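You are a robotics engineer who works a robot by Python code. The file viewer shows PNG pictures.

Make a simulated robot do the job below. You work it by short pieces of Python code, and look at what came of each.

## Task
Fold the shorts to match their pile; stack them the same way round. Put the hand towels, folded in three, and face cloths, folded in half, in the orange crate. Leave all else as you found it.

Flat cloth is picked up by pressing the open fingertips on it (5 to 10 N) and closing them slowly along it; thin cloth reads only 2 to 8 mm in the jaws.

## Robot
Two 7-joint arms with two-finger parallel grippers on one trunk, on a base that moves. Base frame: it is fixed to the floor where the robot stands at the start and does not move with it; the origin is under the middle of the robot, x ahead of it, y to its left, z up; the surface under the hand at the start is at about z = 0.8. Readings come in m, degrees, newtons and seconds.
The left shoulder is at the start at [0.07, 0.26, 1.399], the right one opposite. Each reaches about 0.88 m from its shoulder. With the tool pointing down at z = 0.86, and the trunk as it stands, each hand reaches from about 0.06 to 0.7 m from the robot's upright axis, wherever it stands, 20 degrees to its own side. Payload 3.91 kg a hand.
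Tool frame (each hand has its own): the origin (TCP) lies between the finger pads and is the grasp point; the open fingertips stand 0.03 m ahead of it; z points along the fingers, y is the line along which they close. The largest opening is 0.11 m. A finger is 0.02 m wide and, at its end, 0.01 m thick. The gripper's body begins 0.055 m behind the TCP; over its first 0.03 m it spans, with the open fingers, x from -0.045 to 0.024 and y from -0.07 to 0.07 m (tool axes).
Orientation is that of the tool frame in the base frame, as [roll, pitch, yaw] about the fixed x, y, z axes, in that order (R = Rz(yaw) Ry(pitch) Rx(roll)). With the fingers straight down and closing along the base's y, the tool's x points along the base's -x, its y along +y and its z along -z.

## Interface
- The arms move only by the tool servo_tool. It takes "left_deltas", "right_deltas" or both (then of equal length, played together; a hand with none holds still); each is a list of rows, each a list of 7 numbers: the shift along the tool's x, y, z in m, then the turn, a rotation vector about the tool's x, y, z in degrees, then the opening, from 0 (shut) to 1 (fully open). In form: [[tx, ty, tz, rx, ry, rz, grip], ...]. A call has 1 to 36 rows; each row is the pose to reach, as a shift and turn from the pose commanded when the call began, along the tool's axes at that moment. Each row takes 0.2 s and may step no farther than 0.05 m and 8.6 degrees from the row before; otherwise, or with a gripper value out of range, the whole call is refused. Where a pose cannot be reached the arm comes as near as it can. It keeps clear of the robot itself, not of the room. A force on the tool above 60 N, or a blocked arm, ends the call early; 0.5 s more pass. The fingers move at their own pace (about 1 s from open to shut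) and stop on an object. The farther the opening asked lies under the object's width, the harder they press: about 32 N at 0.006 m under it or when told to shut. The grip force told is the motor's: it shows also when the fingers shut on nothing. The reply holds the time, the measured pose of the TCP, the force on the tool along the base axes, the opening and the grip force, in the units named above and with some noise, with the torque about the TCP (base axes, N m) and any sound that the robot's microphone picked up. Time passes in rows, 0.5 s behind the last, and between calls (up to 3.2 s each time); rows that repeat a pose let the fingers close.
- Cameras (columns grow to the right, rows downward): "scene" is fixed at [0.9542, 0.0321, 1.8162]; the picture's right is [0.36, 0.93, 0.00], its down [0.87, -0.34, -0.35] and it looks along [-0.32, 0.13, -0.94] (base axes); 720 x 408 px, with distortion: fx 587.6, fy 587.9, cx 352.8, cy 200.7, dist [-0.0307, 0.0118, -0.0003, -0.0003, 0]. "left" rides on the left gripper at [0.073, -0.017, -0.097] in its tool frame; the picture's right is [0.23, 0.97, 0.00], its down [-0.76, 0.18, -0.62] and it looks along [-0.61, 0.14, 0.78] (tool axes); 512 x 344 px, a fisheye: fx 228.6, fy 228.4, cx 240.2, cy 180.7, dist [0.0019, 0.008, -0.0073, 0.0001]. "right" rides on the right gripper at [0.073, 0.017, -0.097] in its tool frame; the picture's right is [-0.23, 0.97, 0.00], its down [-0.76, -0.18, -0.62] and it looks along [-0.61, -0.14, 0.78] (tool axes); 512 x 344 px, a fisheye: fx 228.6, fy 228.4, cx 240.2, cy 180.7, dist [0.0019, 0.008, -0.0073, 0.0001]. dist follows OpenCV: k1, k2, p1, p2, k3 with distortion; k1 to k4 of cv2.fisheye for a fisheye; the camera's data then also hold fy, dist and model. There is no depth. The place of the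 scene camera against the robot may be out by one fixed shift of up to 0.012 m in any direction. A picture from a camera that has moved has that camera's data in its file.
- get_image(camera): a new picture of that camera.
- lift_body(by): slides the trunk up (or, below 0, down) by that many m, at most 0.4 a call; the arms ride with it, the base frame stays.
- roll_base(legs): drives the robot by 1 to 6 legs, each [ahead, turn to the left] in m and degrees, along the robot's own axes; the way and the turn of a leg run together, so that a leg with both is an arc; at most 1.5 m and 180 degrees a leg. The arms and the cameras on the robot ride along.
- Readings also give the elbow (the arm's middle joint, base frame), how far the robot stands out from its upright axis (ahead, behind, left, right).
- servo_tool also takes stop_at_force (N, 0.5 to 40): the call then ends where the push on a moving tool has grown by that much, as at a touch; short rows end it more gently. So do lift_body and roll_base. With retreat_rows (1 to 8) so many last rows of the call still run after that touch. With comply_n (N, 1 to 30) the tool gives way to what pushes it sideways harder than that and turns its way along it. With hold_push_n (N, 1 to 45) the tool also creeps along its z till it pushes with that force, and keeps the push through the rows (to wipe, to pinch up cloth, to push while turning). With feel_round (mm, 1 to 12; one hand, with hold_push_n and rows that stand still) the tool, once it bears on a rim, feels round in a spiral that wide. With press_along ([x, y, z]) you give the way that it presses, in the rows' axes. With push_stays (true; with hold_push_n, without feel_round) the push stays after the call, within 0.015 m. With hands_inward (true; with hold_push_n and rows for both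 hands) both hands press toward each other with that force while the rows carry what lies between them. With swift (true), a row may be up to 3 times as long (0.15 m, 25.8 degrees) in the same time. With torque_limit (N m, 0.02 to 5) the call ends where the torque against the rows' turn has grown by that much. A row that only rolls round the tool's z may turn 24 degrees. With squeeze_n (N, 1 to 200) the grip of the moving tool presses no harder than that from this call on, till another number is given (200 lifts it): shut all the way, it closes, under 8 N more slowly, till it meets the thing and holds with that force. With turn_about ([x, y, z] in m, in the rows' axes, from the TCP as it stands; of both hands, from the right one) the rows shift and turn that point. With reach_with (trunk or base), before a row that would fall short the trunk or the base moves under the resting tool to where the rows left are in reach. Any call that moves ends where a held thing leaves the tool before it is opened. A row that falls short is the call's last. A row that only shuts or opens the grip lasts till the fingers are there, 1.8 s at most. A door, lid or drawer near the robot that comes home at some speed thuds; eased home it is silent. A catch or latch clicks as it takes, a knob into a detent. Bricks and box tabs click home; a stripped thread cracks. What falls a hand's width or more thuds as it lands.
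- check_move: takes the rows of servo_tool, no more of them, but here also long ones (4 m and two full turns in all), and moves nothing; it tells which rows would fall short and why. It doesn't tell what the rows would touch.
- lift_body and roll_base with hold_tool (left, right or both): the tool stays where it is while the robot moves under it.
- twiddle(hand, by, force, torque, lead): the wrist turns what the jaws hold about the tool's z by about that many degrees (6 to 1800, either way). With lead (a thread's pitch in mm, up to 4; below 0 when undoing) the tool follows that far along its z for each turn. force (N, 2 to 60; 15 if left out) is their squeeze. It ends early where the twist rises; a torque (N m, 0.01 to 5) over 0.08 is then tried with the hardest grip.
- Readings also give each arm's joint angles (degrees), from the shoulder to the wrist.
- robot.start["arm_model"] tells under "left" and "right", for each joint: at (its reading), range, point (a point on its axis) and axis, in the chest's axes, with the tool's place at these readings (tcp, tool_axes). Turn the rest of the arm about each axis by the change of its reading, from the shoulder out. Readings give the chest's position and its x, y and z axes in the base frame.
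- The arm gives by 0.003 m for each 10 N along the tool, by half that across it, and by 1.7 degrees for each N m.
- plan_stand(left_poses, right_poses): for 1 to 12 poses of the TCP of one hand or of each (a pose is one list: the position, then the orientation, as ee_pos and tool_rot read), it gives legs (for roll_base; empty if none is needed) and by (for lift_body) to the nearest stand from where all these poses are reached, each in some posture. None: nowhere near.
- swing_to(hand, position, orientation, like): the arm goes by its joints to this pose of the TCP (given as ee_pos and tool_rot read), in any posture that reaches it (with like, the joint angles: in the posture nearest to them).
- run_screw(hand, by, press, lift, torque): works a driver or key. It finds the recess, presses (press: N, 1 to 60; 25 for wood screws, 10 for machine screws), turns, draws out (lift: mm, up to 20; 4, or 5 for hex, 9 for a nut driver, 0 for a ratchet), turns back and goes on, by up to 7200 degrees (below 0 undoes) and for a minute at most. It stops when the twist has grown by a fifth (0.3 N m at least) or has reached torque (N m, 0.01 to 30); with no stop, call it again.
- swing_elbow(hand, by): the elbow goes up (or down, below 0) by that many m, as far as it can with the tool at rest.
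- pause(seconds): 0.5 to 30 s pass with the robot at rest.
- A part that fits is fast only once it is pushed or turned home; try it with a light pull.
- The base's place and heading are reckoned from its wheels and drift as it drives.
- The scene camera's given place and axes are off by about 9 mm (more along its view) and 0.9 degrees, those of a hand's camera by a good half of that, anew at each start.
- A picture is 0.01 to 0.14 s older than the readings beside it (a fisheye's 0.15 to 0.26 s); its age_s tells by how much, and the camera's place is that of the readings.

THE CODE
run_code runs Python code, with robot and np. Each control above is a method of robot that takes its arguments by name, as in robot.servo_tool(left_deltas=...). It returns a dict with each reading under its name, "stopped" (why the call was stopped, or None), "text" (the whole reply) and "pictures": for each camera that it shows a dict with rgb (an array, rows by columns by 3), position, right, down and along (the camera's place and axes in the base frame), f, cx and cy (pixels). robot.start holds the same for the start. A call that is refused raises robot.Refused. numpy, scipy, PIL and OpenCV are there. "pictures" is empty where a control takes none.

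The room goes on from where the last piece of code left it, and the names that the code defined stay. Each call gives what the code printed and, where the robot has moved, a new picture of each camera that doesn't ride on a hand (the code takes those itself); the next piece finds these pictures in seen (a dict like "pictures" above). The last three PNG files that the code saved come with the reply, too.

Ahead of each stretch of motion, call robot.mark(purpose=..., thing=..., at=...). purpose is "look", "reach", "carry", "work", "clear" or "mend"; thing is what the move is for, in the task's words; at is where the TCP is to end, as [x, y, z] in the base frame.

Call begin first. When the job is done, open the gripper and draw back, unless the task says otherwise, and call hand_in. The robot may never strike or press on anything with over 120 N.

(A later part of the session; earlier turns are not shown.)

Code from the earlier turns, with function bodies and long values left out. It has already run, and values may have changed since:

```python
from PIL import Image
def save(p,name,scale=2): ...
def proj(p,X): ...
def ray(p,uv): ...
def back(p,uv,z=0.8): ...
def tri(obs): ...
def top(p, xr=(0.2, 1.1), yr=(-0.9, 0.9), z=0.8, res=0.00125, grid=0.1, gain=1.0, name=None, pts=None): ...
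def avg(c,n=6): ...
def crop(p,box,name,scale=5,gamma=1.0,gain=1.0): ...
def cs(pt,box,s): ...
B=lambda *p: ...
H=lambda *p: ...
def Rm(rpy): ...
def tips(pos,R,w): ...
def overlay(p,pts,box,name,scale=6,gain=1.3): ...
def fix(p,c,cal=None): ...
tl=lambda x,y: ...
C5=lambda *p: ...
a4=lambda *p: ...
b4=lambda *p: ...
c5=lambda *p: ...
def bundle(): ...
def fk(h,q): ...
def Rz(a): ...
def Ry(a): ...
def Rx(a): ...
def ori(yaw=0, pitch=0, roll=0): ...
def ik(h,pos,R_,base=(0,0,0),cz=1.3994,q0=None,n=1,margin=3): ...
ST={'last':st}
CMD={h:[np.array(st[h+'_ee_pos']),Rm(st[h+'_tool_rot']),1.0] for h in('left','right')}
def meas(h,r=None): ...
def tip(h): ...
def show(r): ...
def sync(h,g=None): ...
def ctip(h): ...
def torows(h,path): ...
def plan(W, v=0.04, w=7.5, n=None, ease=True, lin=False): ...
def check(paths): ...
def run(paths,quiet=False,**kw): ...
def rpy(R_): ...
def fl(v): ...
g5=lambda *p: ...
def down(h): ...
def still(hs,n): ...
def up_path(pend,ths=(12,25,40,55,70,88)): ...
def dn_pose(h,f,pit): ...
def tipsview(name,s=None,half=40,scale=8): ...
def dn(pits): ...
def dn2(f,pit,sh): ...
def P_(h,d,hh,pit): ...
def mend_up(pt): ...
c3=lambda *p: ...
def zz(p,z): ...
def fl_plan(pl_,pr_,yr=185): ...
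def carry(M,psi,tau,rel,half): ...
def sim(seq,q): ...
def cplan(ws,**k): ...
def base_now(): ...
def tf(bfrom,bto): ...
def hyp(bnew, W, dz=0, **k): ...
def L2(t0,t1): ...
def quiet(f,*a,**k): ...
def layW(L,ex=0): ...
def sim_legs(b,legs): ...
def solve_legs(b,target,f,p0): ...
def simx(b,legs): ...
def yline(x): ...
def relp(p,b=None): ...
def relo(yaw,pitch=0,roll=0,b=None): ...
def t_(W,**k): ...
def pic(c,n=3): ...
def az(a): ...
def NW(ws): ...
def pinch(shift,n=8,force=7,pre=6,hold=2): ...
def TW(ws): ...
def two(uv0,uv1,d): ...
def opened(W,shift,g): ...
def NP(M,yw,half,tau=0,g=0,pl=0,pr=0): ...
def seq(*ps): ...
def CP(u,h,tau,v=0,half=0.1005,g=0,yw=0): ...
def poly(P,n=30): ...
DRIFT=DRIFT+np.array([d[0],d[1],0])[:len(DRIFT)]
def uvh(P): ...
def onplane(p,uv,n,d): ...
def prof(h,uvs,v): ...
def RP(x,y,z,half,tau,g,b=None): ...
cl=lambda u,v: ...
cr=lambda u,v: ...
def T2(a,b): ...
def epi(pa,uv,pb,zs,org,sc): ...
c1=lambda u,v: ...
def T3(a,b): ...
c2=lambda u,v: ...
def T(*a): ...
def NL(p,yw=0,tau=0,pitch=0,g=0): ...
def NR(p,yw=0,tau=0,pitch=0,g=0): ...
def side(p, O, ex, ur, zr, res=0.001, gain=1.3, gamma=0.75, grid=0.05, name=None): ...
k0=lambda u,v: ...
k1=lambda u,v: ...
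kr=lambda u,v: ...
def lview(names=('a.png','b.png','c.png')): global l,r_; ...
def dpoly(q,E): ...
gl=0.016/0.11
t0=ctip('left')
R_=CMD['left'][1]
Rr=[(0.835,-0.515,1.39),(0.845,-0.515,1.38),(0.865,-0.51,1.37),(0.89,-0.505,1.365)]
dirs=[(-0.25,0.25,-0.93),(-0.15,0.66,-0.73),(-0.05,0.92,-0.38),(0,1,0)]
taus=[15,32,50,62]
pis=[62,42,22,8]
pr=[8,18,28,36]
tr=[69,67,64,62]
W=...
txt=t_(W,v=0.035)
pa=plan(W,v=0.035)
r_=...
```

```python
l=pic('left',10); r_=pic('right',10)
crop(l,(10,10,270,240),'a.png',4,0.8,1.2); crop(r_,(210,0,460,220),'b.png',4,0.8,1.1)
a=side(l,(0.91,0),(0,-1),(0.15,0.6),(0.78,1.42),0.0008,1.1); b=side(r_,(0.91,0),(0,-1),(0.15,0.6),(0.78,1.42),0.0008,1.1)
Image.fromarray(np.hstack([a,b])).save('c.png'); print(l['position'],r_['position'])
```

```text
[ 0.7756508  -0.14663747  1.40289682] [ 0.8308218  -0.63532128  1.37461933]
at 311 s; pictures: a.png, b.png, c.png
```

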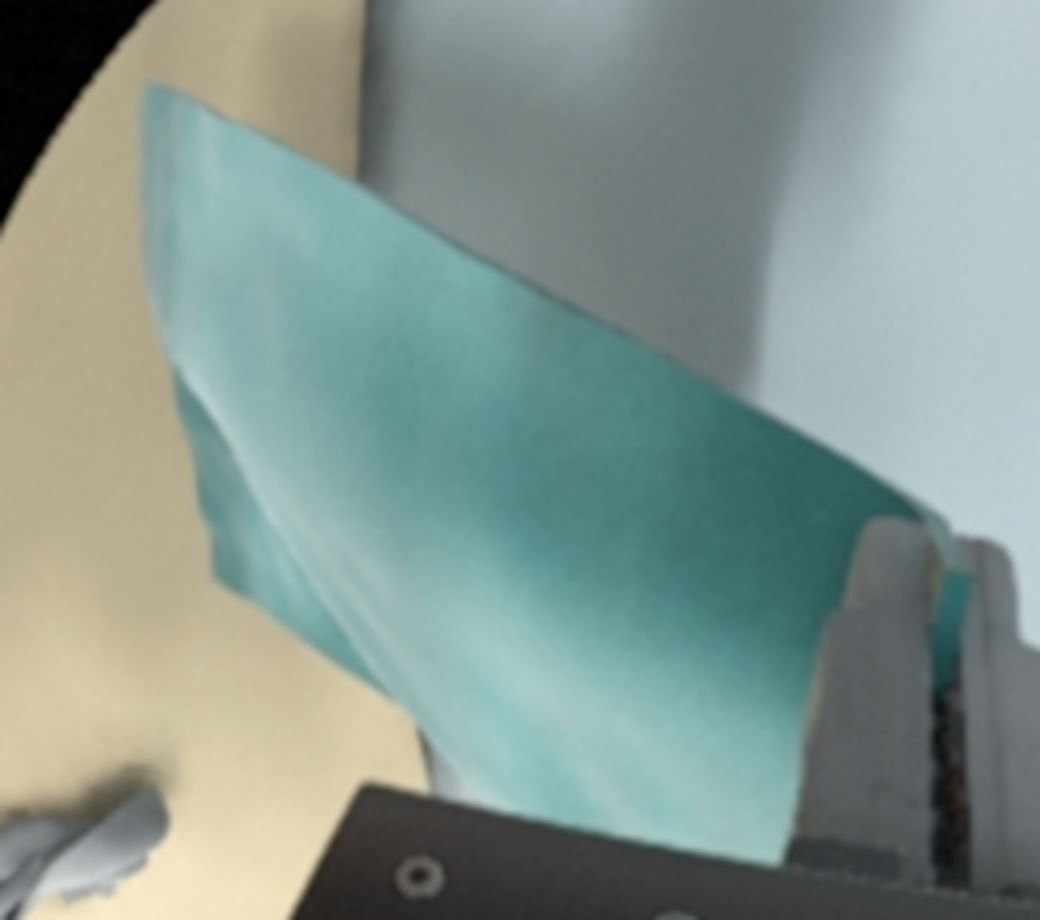

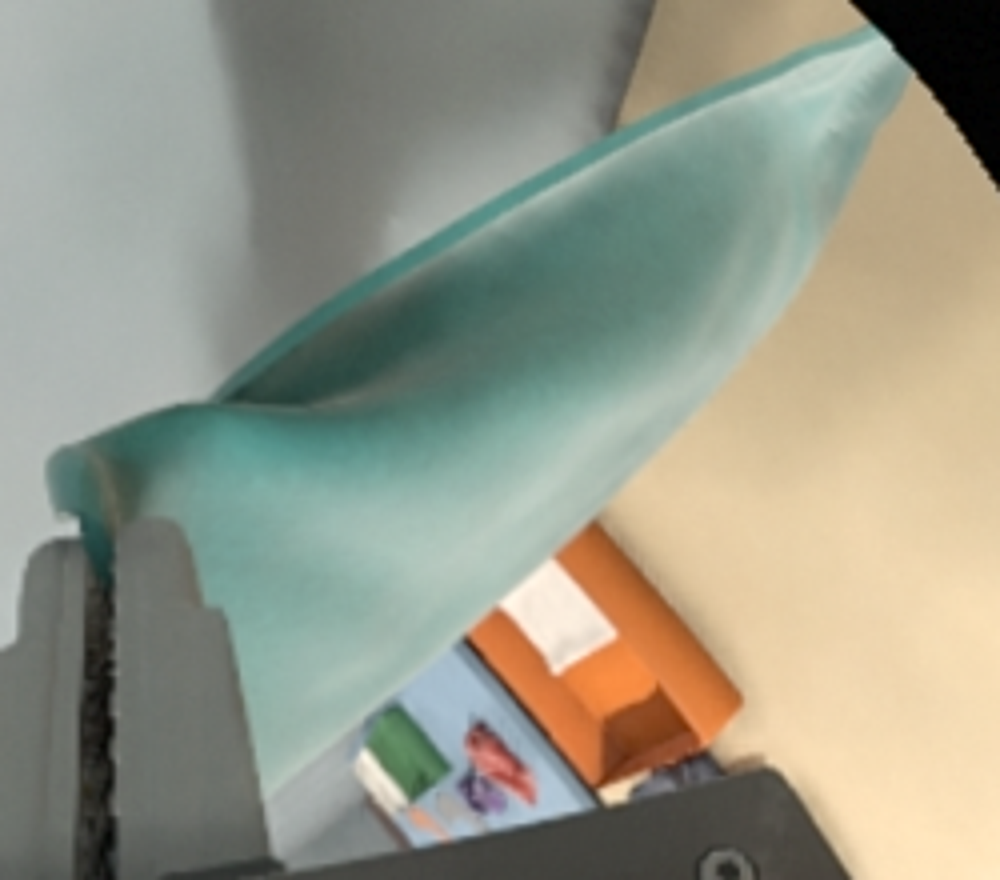

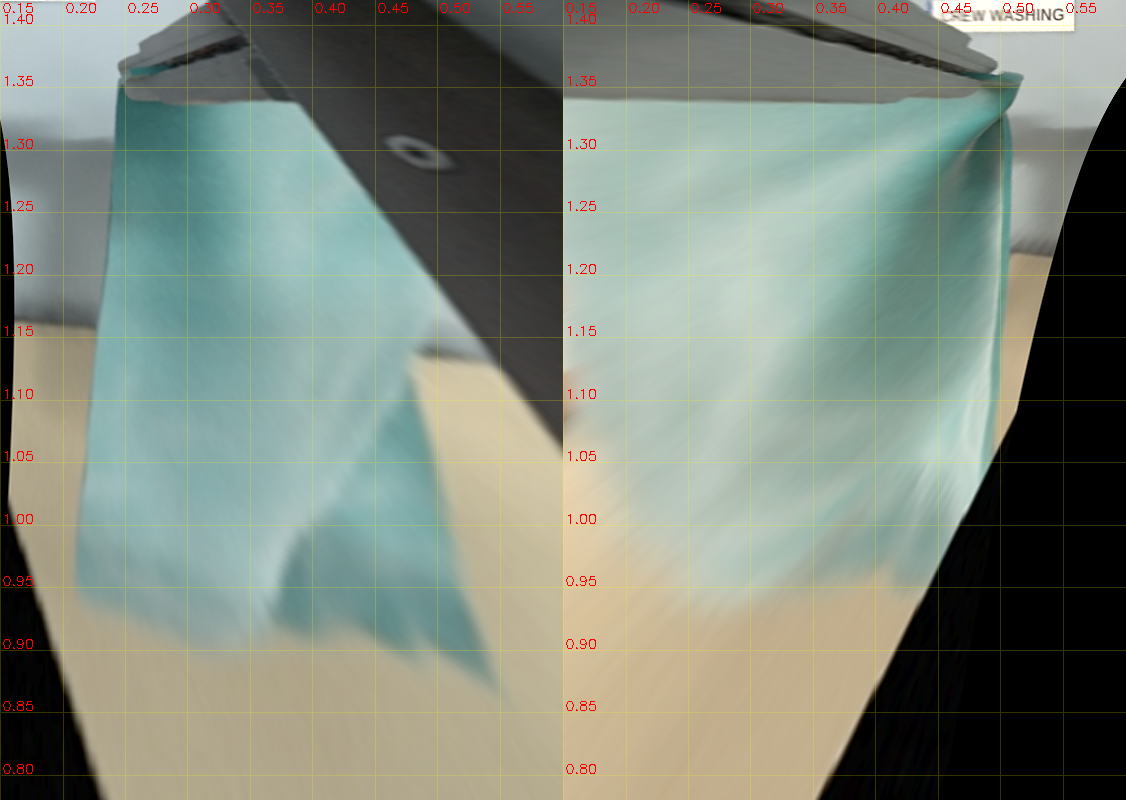

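```python
def LP(x,y,z,tau,pl,pr,half=0.129,g=0,yw=0):
    d=Rz(yw)@[0,half,0]; M=np.array([x,y,z]); return {'left':NL(M+d,yw,tau,pl,g),'right':NR(M-d,yw,tau,pr,g)}
for xe,te in[(0.43,12),(0.45,15),(0.47,10)]:
    ws=[(0.975,-0.365,1.355,66,8,42),(0.995,-0.36,1.31,65,8,44),(0.90,-0.355,1.26,58,8,44),(0.78,-0.35,1.175,45,8,44),(0.66,-0.35,1.06,30,8,44),(0.55,-0.35,0.94,18,8,42),(xe,-0.35,0.812,te,5,40)]
    r=quiet(check,plan(seq(*[LP(*a) for a in ws]),v=0.03)); print(xe,r['text'][:700])
```

```text
0.43 left hand would fall short: row 18, 19, 20, 21, 22, 23, 24, 25 (row 18: joint 3, 4 at its end (1 is at the shoulder); short by 0.029 m and 3.0 degrees; another posture of the arm reaches the last pose; with reach_with the robot looks for a place from which the rows are in reach)
0.45 left hand would fall short: row 18, 19, 20, 21, 22, 23, 24, 25, 26 (row 18: joint 3, 4 at its end (1 is at the shoulder); short by 0.027 m and 2.0 degrees; another posture of the arm reaches the last pose; with reach_with the robot looks for a place from which the rows are in reach)
0.47 left hand would fall short: row 18, 19, 20, 21, 22, 23, 24, 25, 26 (row 18: joint 3, 4 at its end (1 is at the shoulder); short by 0.019 m and 2.0 degrees; another posture of the arm reaches the last pose; with reach_with the robot looks for a place from which the rows are in reach)
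at 312 s; pictures: scene
```

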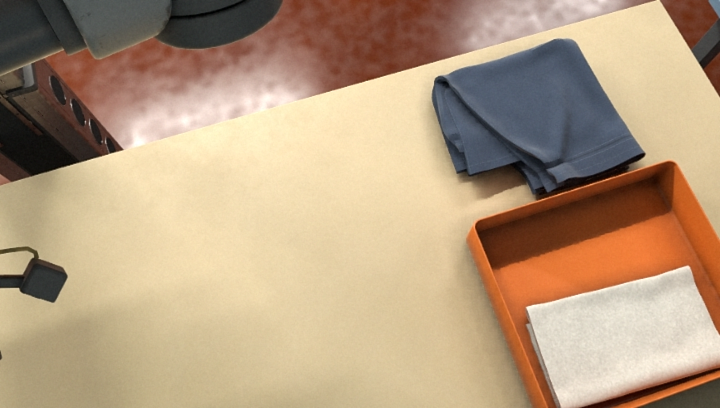

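```python
for bx in(0.17,0.14,0.11):
  for xe,te in[(0.44,10)]:
    ws=[(0.965,-0.365,1.355,68,8,42),(0.985,-0.36,1.31,68,8,44),(0.89,-0.355,1.26,60,8,44),(0.78,-0.35,1.18,48,8,44),(0.66,-0.35,1.065,32,8,44),(0.545,-0.35,0.94,18,8,42),(xe,-0.35,0.812,te,5,40)]
    r=quiet(hyp,(bx,-0.427,-1.9),seq(*[LP(*a) for a in ws]),v=0.03); print(bx,r['text'][:700])
```

```text
0.17 every row is in reach
0.14 every row is in reach
0.11 every row is in reach
at 312 s; pictures: scene
```

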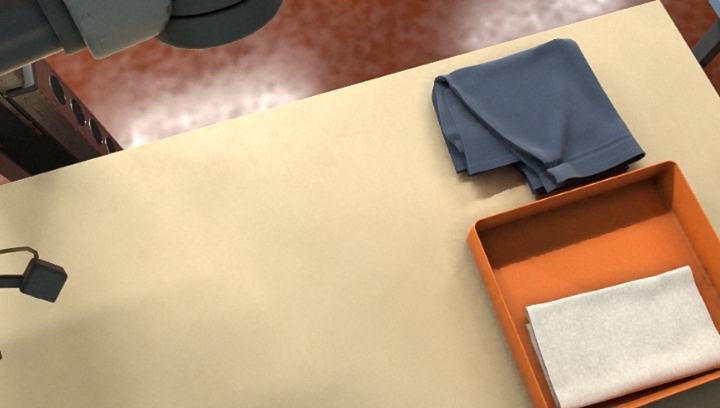

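```python
robot.mark(purpose='work',thing='hand towel (teal)',at=[0.44,-0.35,0.84])
r=robot.roll_base(legs=[[-0.10,0]]); ST['last']=r; sync('left'); sync('right')
ws=[(0.93,-0.365,1.355,68,8,42),(0.985,-0.36,1.32,68,8,44),(0.89,-0.355,1.262,60,8,44),(0.78,-0.35,1.18,48,8,44),(0.66,-0.35,1.065,32,8,44),(0.545,-0.35,0.94,18,8,42),(0.45,-0.35,0.825,10,5,40)]
W=seq(*[LP(*a) for a in ws]); txt=t_(W,v=0.03); print(txt)
if txt.startswith('every'):
    r=run(plan(W,v=0.03))
    s=pic('scene'); save(s,'a.png',2); l=pic('left',2); r_=pic('right',2); save(l,'b.png',2); save(r_,'c.png',2)
```

```text
every row is in reach
t=321.2 stopped: None base [0.1478, -0.4294, -1.9] chest z 1.3999
  left tip [ 0.4501 -0.221   0.8253] rot [169.5, 4.9, 88.9] F [0.1, -1.8, 0.1] w 0.003 gf 30.8 q [50.9, 40.0, -112.2, 118.7, -43.7, -55.7, 60.5] el [0.466, 0.042, 1.196]
  right tip [ 0.4497 -0.4793  0.8257] rot [-166.7, 39.4, -81.4] F [-0.1, 0.8, 0.2] w 0.0025 gf 31.9 q [50.3, 31.2, -123.3, 106.5, 2.7, -25.0, 31.8] el [0.453, -0.873, 1.171]
  > left joints allow a turn about the tool's z of: [240.0, -120.0]
  > right joints allow a turn about the tool's z of: [150.0, -210.0]
at 321 s; pictures: scene, a.png, b.png, c.png
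```

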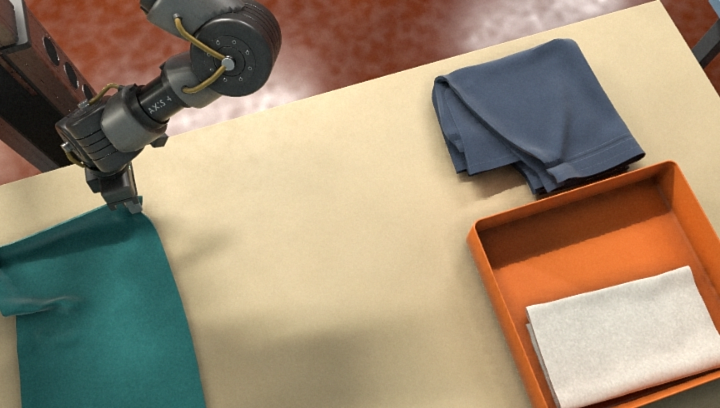

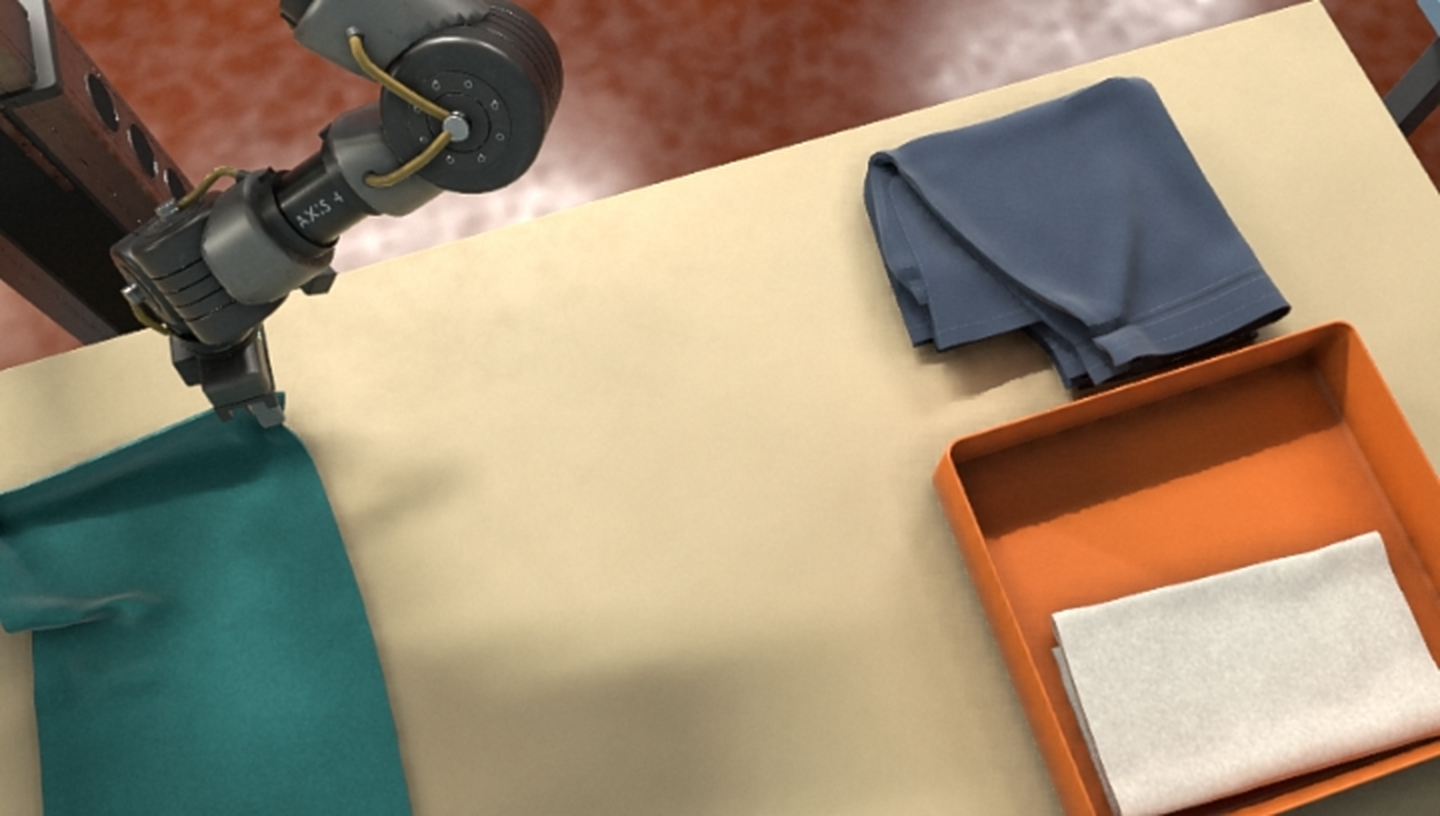

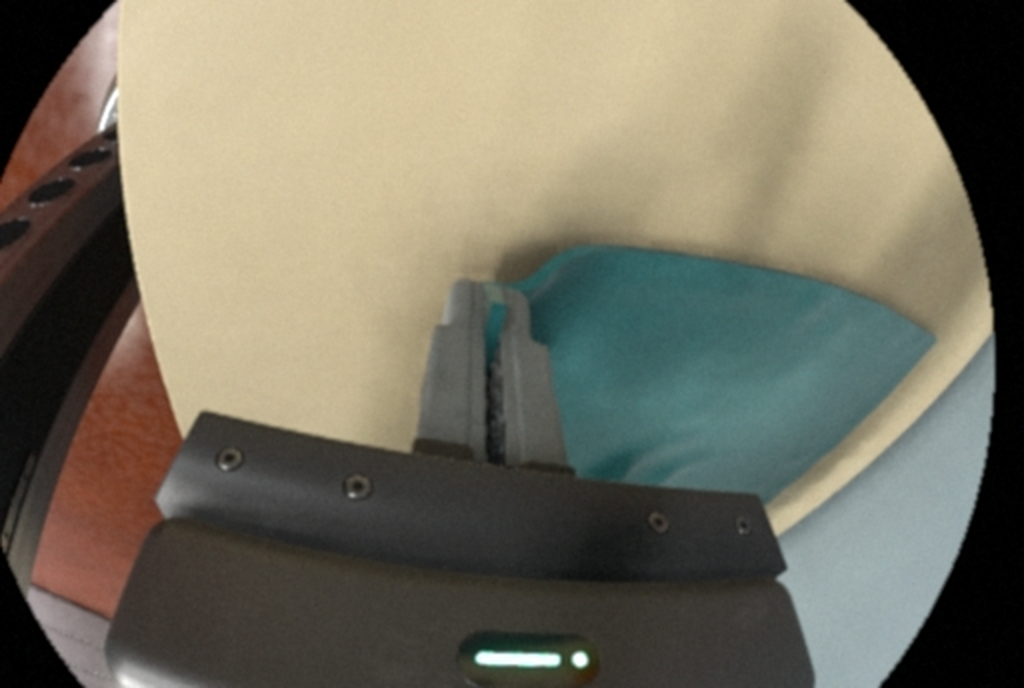

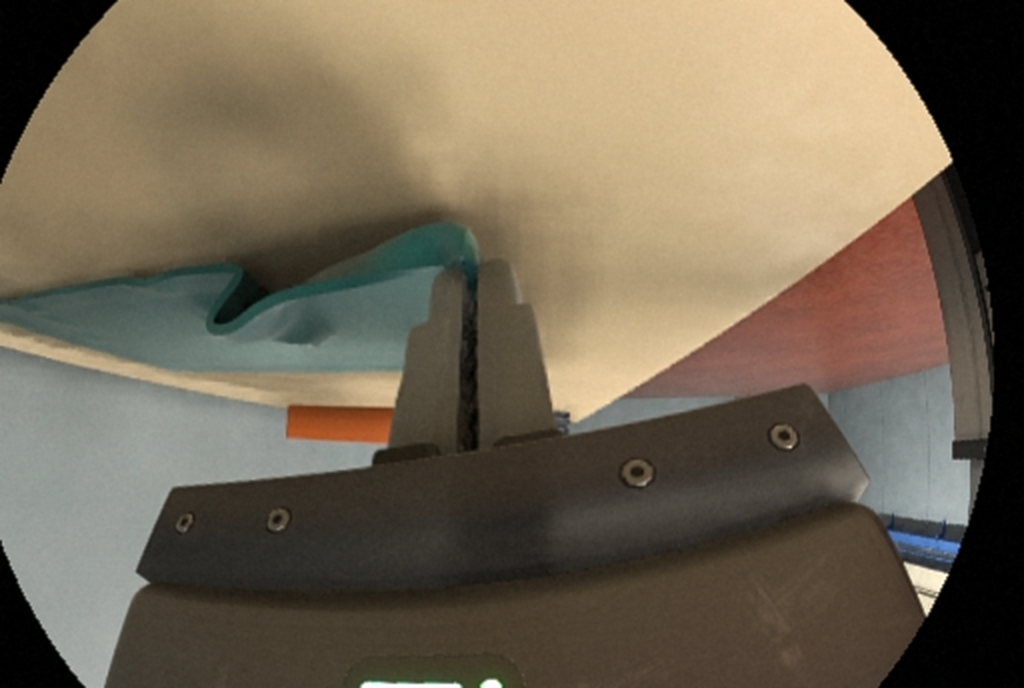

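```python
s=pic('scene'); l=pic('left',4)
a=top(s,(0.3,1.05),(-0.6,-0.05),0.803,0.001,0.05,1.3); b=top(l,(0.3,1.05),(-0.6,-0.05),0.803,0.001,0.05,1.2)
Image.fromarray(np.hstack([a,b])).save('a.png'); tipsview('b.png',s)
```

```text
at 321 s; pictures: a.png, b.png
```

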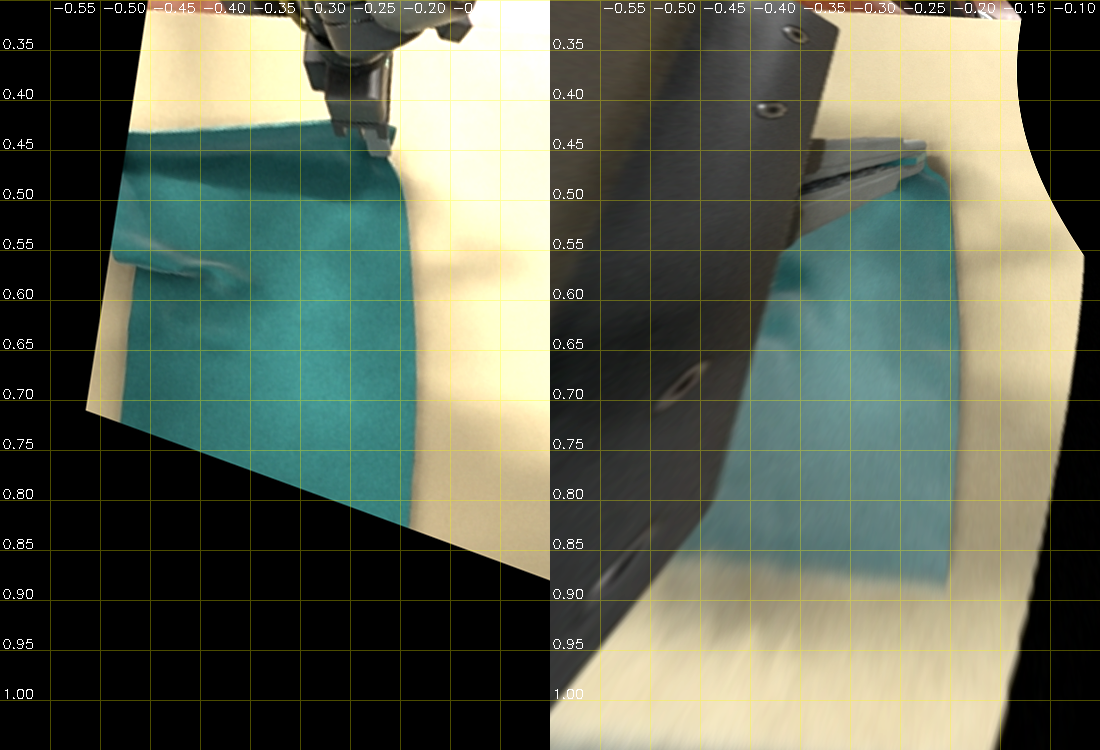

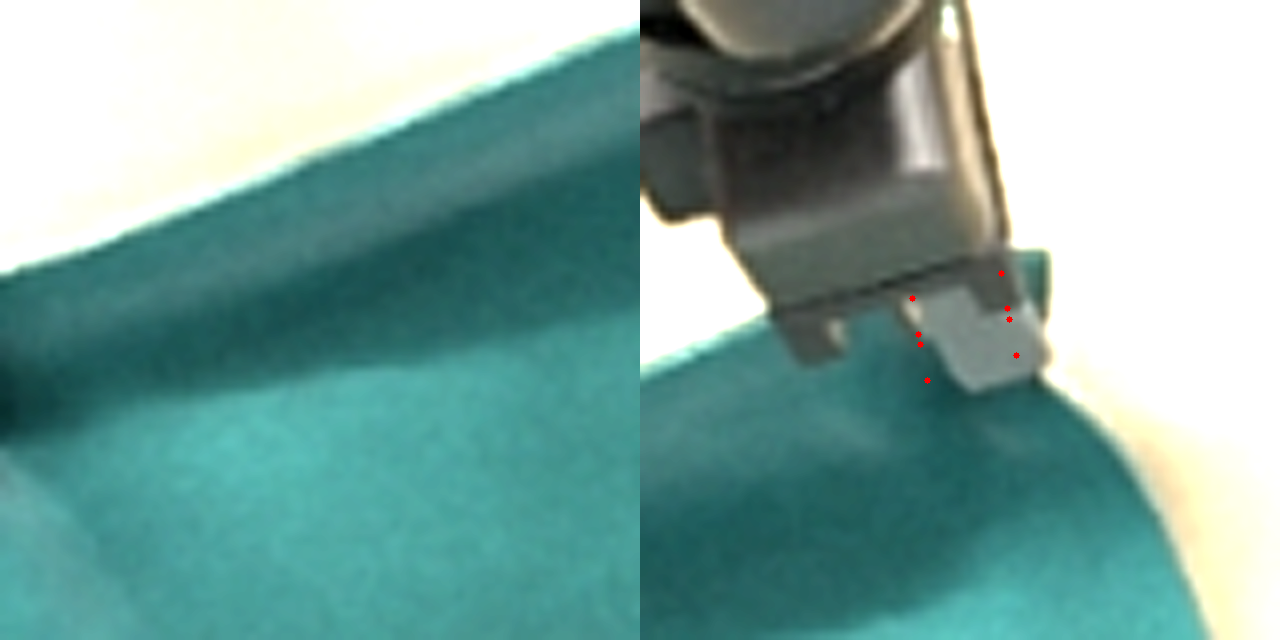

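```python
DRIFT=DRIFT+np.array([0.005,0.008,0])
W=seq(LP(0.432,-0.33,0.826,10,5,38,yw=-4),LP(0.420,-0.315,0.814,8,3,36,yw=-7))
txt=t_(W,v=0.02); print(txt)
if txt.startswith('every'):
    r=run(plan(W,v=0.02))
    s=pic('scene'); l=pic('left',2); r_=pic('right',2); save(l,'b.png',2); save(r_,'c.png',2)
    a=top(s,(0.3,1.05),(-0.6,-0.05),0.803,0.001,0.05,1.3); b=top(l,(0.3,1.05),(-0.6,-0.05),0.803,0.001,0.05,1.2)
    Image.fromarray(np.hstack([a,b])).save('a.png')
```

```text
every row is in reach
t=323.0 stopped: None base [0.1479, -0.4294, -1.9] chest z 1.3997
  left tip [ 0.4359 -0.1865  0.8147] rot [171.7, 3.0, 82.6] F [0.1, -1.8, 0.9] w 0.003 gf 31.3 q [50.9, 44.4, -115.1, 117.9, -38.5, -52.5, 48.0] el [0.452, 0.066, 1.207]
  right tip [ 0.404  -0.4433  0.8157] rot [-169.9, 35.8, -91.1] F [0.5, 0.2, 2.8] w 0.0025 gf 31.8 q [43.2, 25.5, -122.2, 109.1, 5.9, -41.4, 34.6] el [0.435, -0.838, 1.131]
  > left joints allow a turn about the tool's z of: [230.0, -130.0]
  > right joints allow a turn about the tool's z of: [200.0, -220.0]
at 323 s; pictures: scene, b.png, c.png, a.png
```

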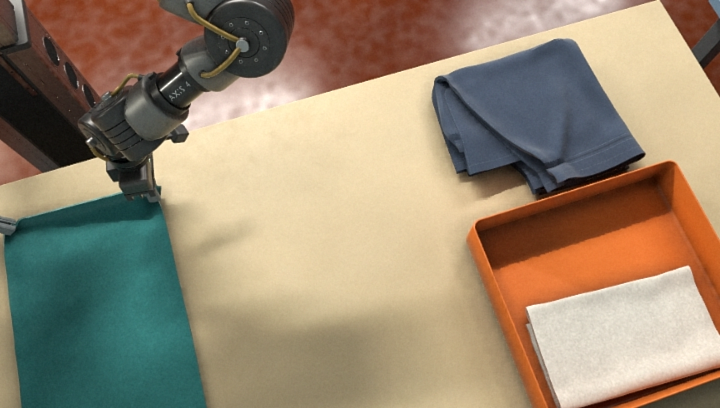

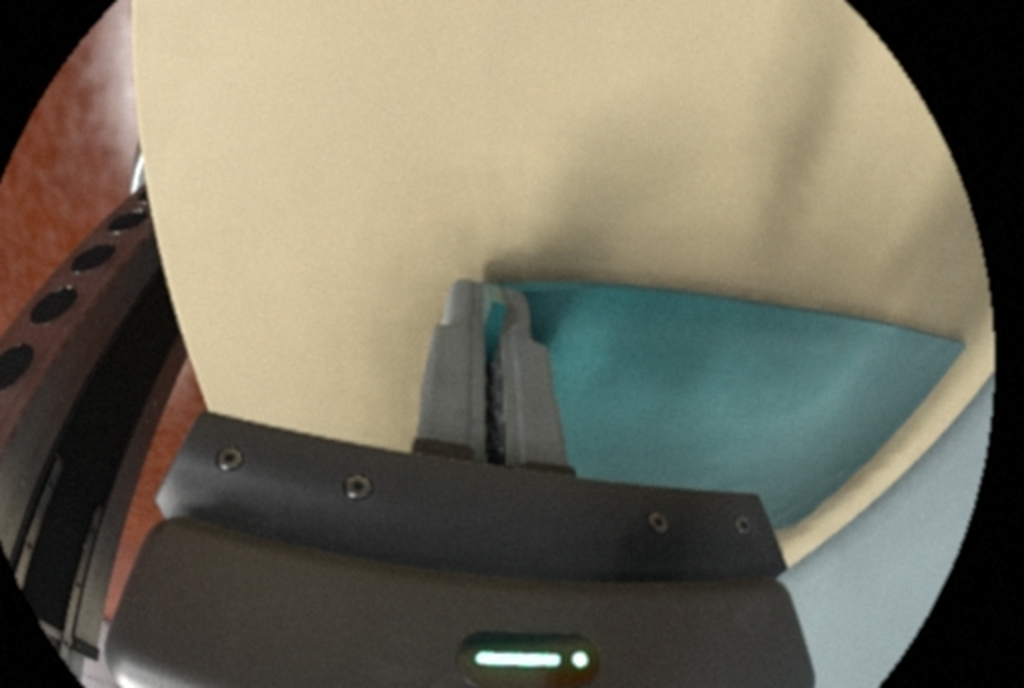

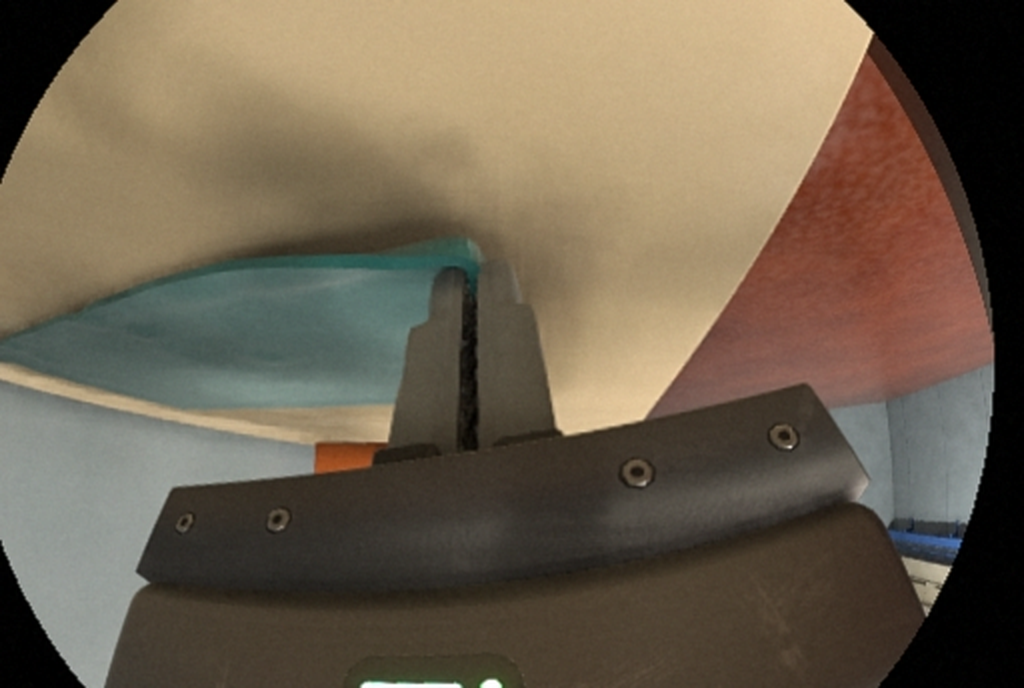

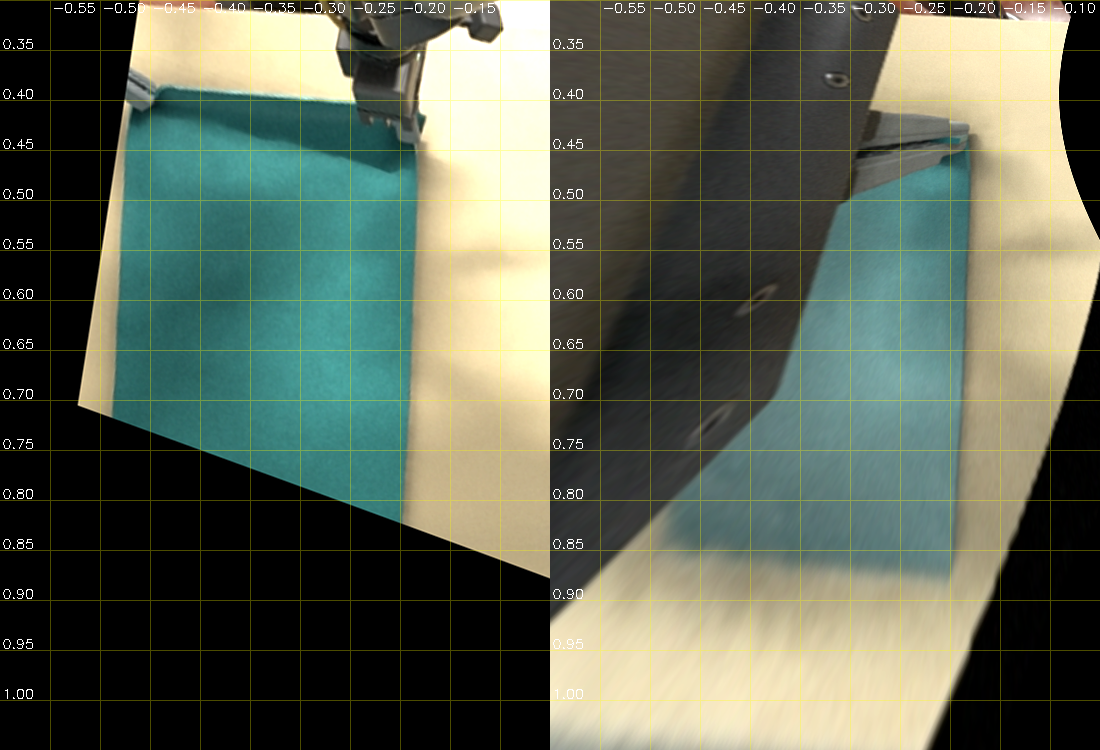

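```python
robot.mark(purpose='clear',thing='hand towel (teal)',at=[0.41,-0.19,0.88])
g=0.045/0.11
A=LP(0.400,-0.3125,0.820,5,2,34,yw=-7,g=g)
pa=plan(seq(A),n=4,ease=False); pa={h:pa[h]+[pa[h][-1]] for h in pa}
r=run(pa,quiet=True)
g=0.05/0.11
W=seq(LP(0.395,-0.315,0.855,3,0,26,yw=-6,g=g),LP(0.46,-0.325,0.885,0,0,10,half=0.115,yw=-4,g=g),LP(0.548,-0.333,0.862,0,0,0,half=0.10,yw=-3,g=g))
txt=t_(W); print(txt)
if txt.startswith('every'):
    robot.mark(purpose='reach',thing='hand towel (teal)',at=[0.55,-0.235,0.834])
    r=run(plan(W))
    s=pic('scene'); l=pic('left',3); r_=pic('right',3)
    a=top(s,(0.3,1.0),(-0.6,-0.05),0.803,0.001,0.05,1.3,name='a.png'); b=top(l,(0.3,1.0),(-0.6,-0.05),0.803,0.001,0.05,1.2); c=top(r_,(0.3,1.0),(-0.6,-0.05),0.803,0.001,0.05,1.2)
    Image.fromarray(np.hstack([c,b])).save('b.png'); Image.fromarray(np.hstack([r_['rgb'],l['rgb']])).save('c.png')
```

```text
every row is in reach
t=326.2 stopped: None base [0.1478, -0.4294, -1.9] chest z 1.4002
  left tip [ 0.553  -0.2341  0.8625] rot [-180.0, 0.1, 86.8] F [-0.3, -0.5, 0.2] w 0.0502 gf 0.0 q [67.0, 29.8, -109.5, 104.1, -63.8, -26.6, 70.3] el [0.544, -0.019, 1.257]
  right tip [ 0.5421 -0.433   0.8627] rot [180.0, 0.1, -93.0] F [-0.5, -0.4, 0.4] w 0.0498 gf 0.1 q [69.3, -4.3, -113.9, 84.8, -65.9, -18.6, 90.6] el [0.558, -0.646, 1.256]
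  > left joints allow a turn about the tool's z of: [250.0, -100.0]
  > right joints allow a turn about the tool's z of: [90.0, -280.0]
at 326 s; pictures: scene, a.png, b.png, c.png
```

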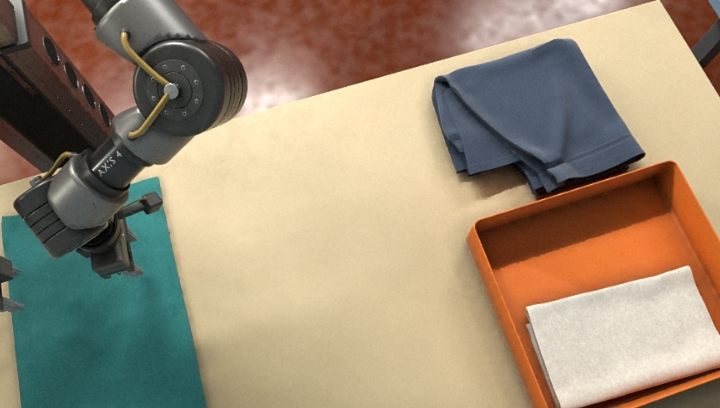

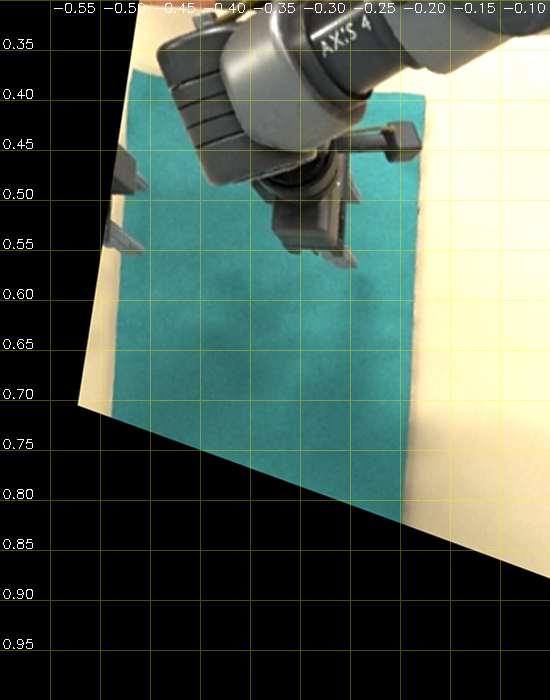

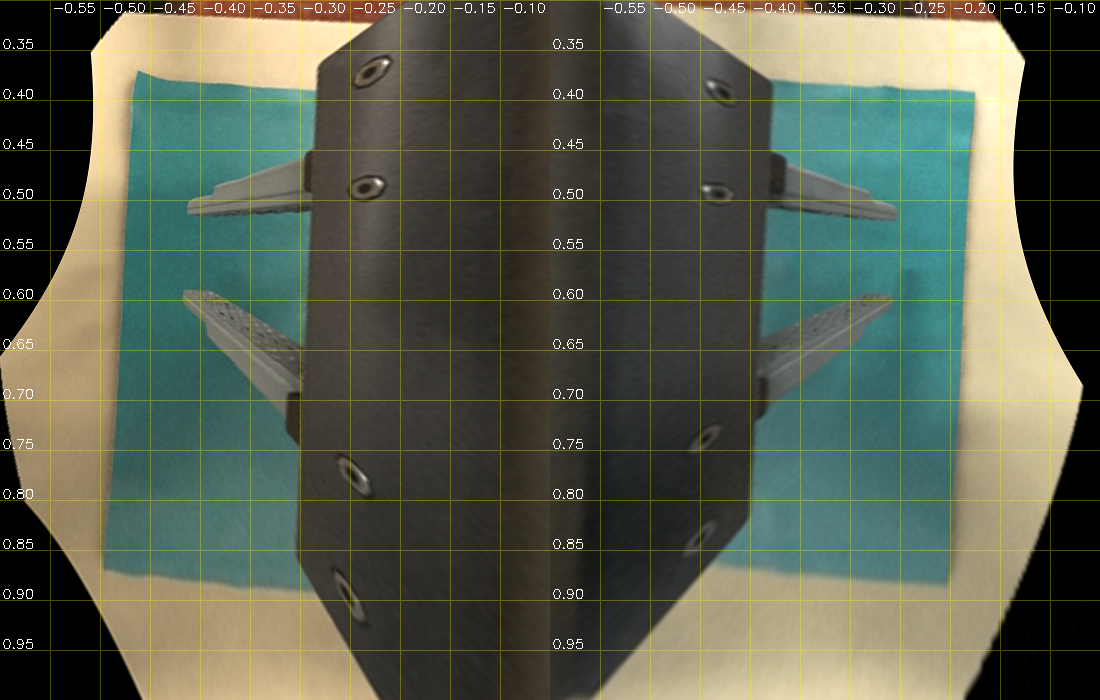

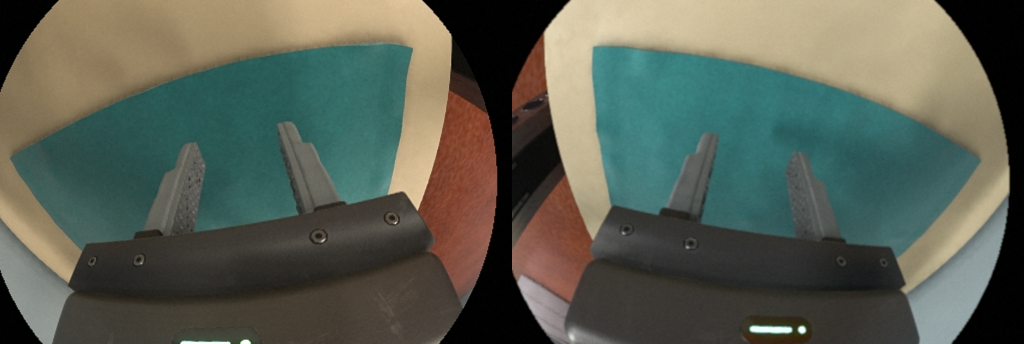

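```python
yw=-3.2; M=np.array([0.5375,-0.329,0.806])
r=run(plan(seq(NP(M,yw,0.10,0,g)),v=0.022,ease=False),quiet=True)
r=pinch({'left':0.0005,'right':0.0005},n=5,force=7,pre=3,hold=1)
l=pic('left',1); r_=pic('right',1)
save(l,'b.png',2); save(r_,'c.png',2)
```

```text
t=335.8 stopped: None base [0.1478, -0.4294, -1.9] chest z 1.4003
  left tip [ 0.5441 -0.2295  0.8039] rot [179.6, 0.0, 86.6] F [1.4, 0.0, 6.5] w 0.0043 gf 19.0 q [60.1, 28.9, -110.4, 95.6, -56.2, -29.4, 61.0] el [0.526, -0.023, 1.219]
  right tip [ 0.5303 -0.4285  0.8035] rot [-179.9, -0.1, -93.2] F [-0.9, -1.2, 7.8] w 0.0041 gf 31.9 q [62.3, -6.3, -117.1, 75.0, -60.3, -20.8, 83.8] el [0.536, -0.633, 1.215]
  > left joints allow a turn about the tool's z of: [250.0, -120.0]
  > right joints allow a turn about the tool's z of: [120.0, -270.0]
at 336 s; pictures: scene, b.png, c.png
```

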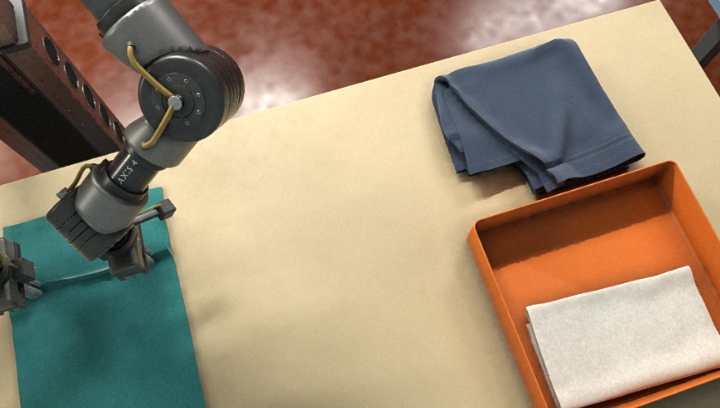

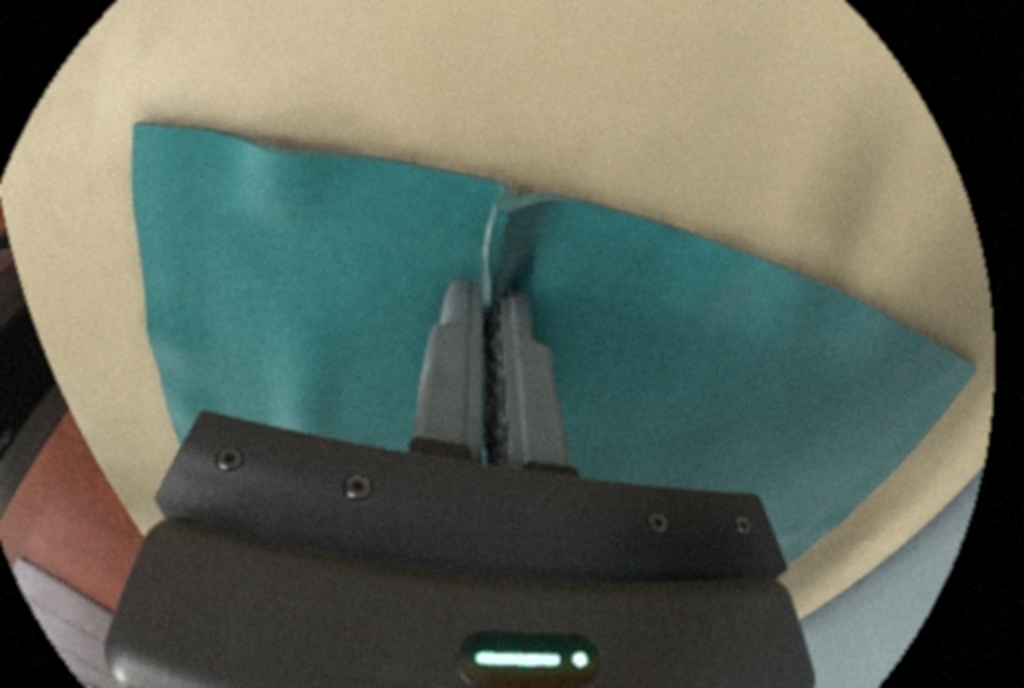

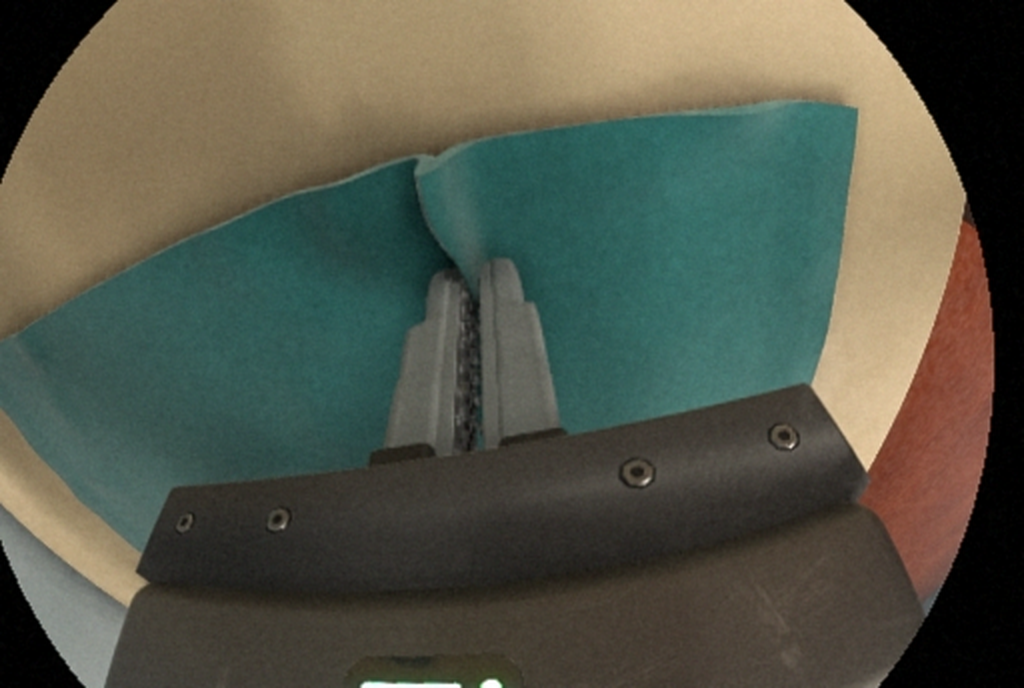

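```python
robot.mark(purpose='work',thing='hand towel (teal)',at=[0.70,-0.30,1.25])
for h in('left','right'): CMD[h][2]=0
b=base_now()
W=seq(NP([0.539,-0.329,0.828],yw,0.10,0),NP([0.56,-0.335,0.93],yw,0.1005,10),NP([0.65,-0.37,1.1],-2.5,0.1005,38),RP(0.57,0.04,1.24,0.1005,55,0))
txt=t_(W,v=0.035); print(txt)
legs=solve_legs(b,np.array([0.30,0.44,-2]),lambda p:[[p[0],0],[0.08,78],[p[1],0],[0.22,p[2]]],[-0.2,0.7,-78])
if txt.startswith('every'):
    r=run(plan(W,v=0.035))
    l=pic('left',1); r_=pic('right',1)
    save(l,'b.png',2); save(r_,'c.png',2)
```

```text
every row is in reach
[[-0.241, 0.0], [0.08, 78.0], [0.7152, 0.0], [0.22, -78.1]] [(np.float64(-0.093), np.float64(-0.421), np.float64(-1.9)), (np.float64(-0.034), np.float64(-0.377), np.float64(76.1)), (np.float64(0.138), np.float64(0.317), np.float64(76.1)), (np.float64(0.3), np.float64(0.44), np.float64(-2.0))]
t=339.5 stopped: None base [0.1478, -0.4294, -1.9] chest z 1.4001
  left tip [ 0.7244 -0.3074  1.2356] rot [125.3, -0.1, 88.4] F [-0.1, -0.3, 0.6] w 0.0039 gf 32.2 q [123.7, 5.5, -128.5, 131.2, -73.0, -41.9, 126.6] el [0.553, -0.17, 1.594]
  right tip [ 0.717  -0.5104  1.2373] rot [-125.2, 0.1, -91.8] F [-0.1, -0.6, -0.6] w 0.0039 gf 32.3 q [124.7, -6.3, -125.6, 123.6, -72.9, -34.9, 130.9] el [0.529, -0.635, 1.598]
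  > left joints allow a turn about the tool's z of: [290.0, -40.0]
  > right joints allow a turn about the tool's z of: [40.0, -300.0]
at 340 s; pictures: scene, b.png, c.png
```

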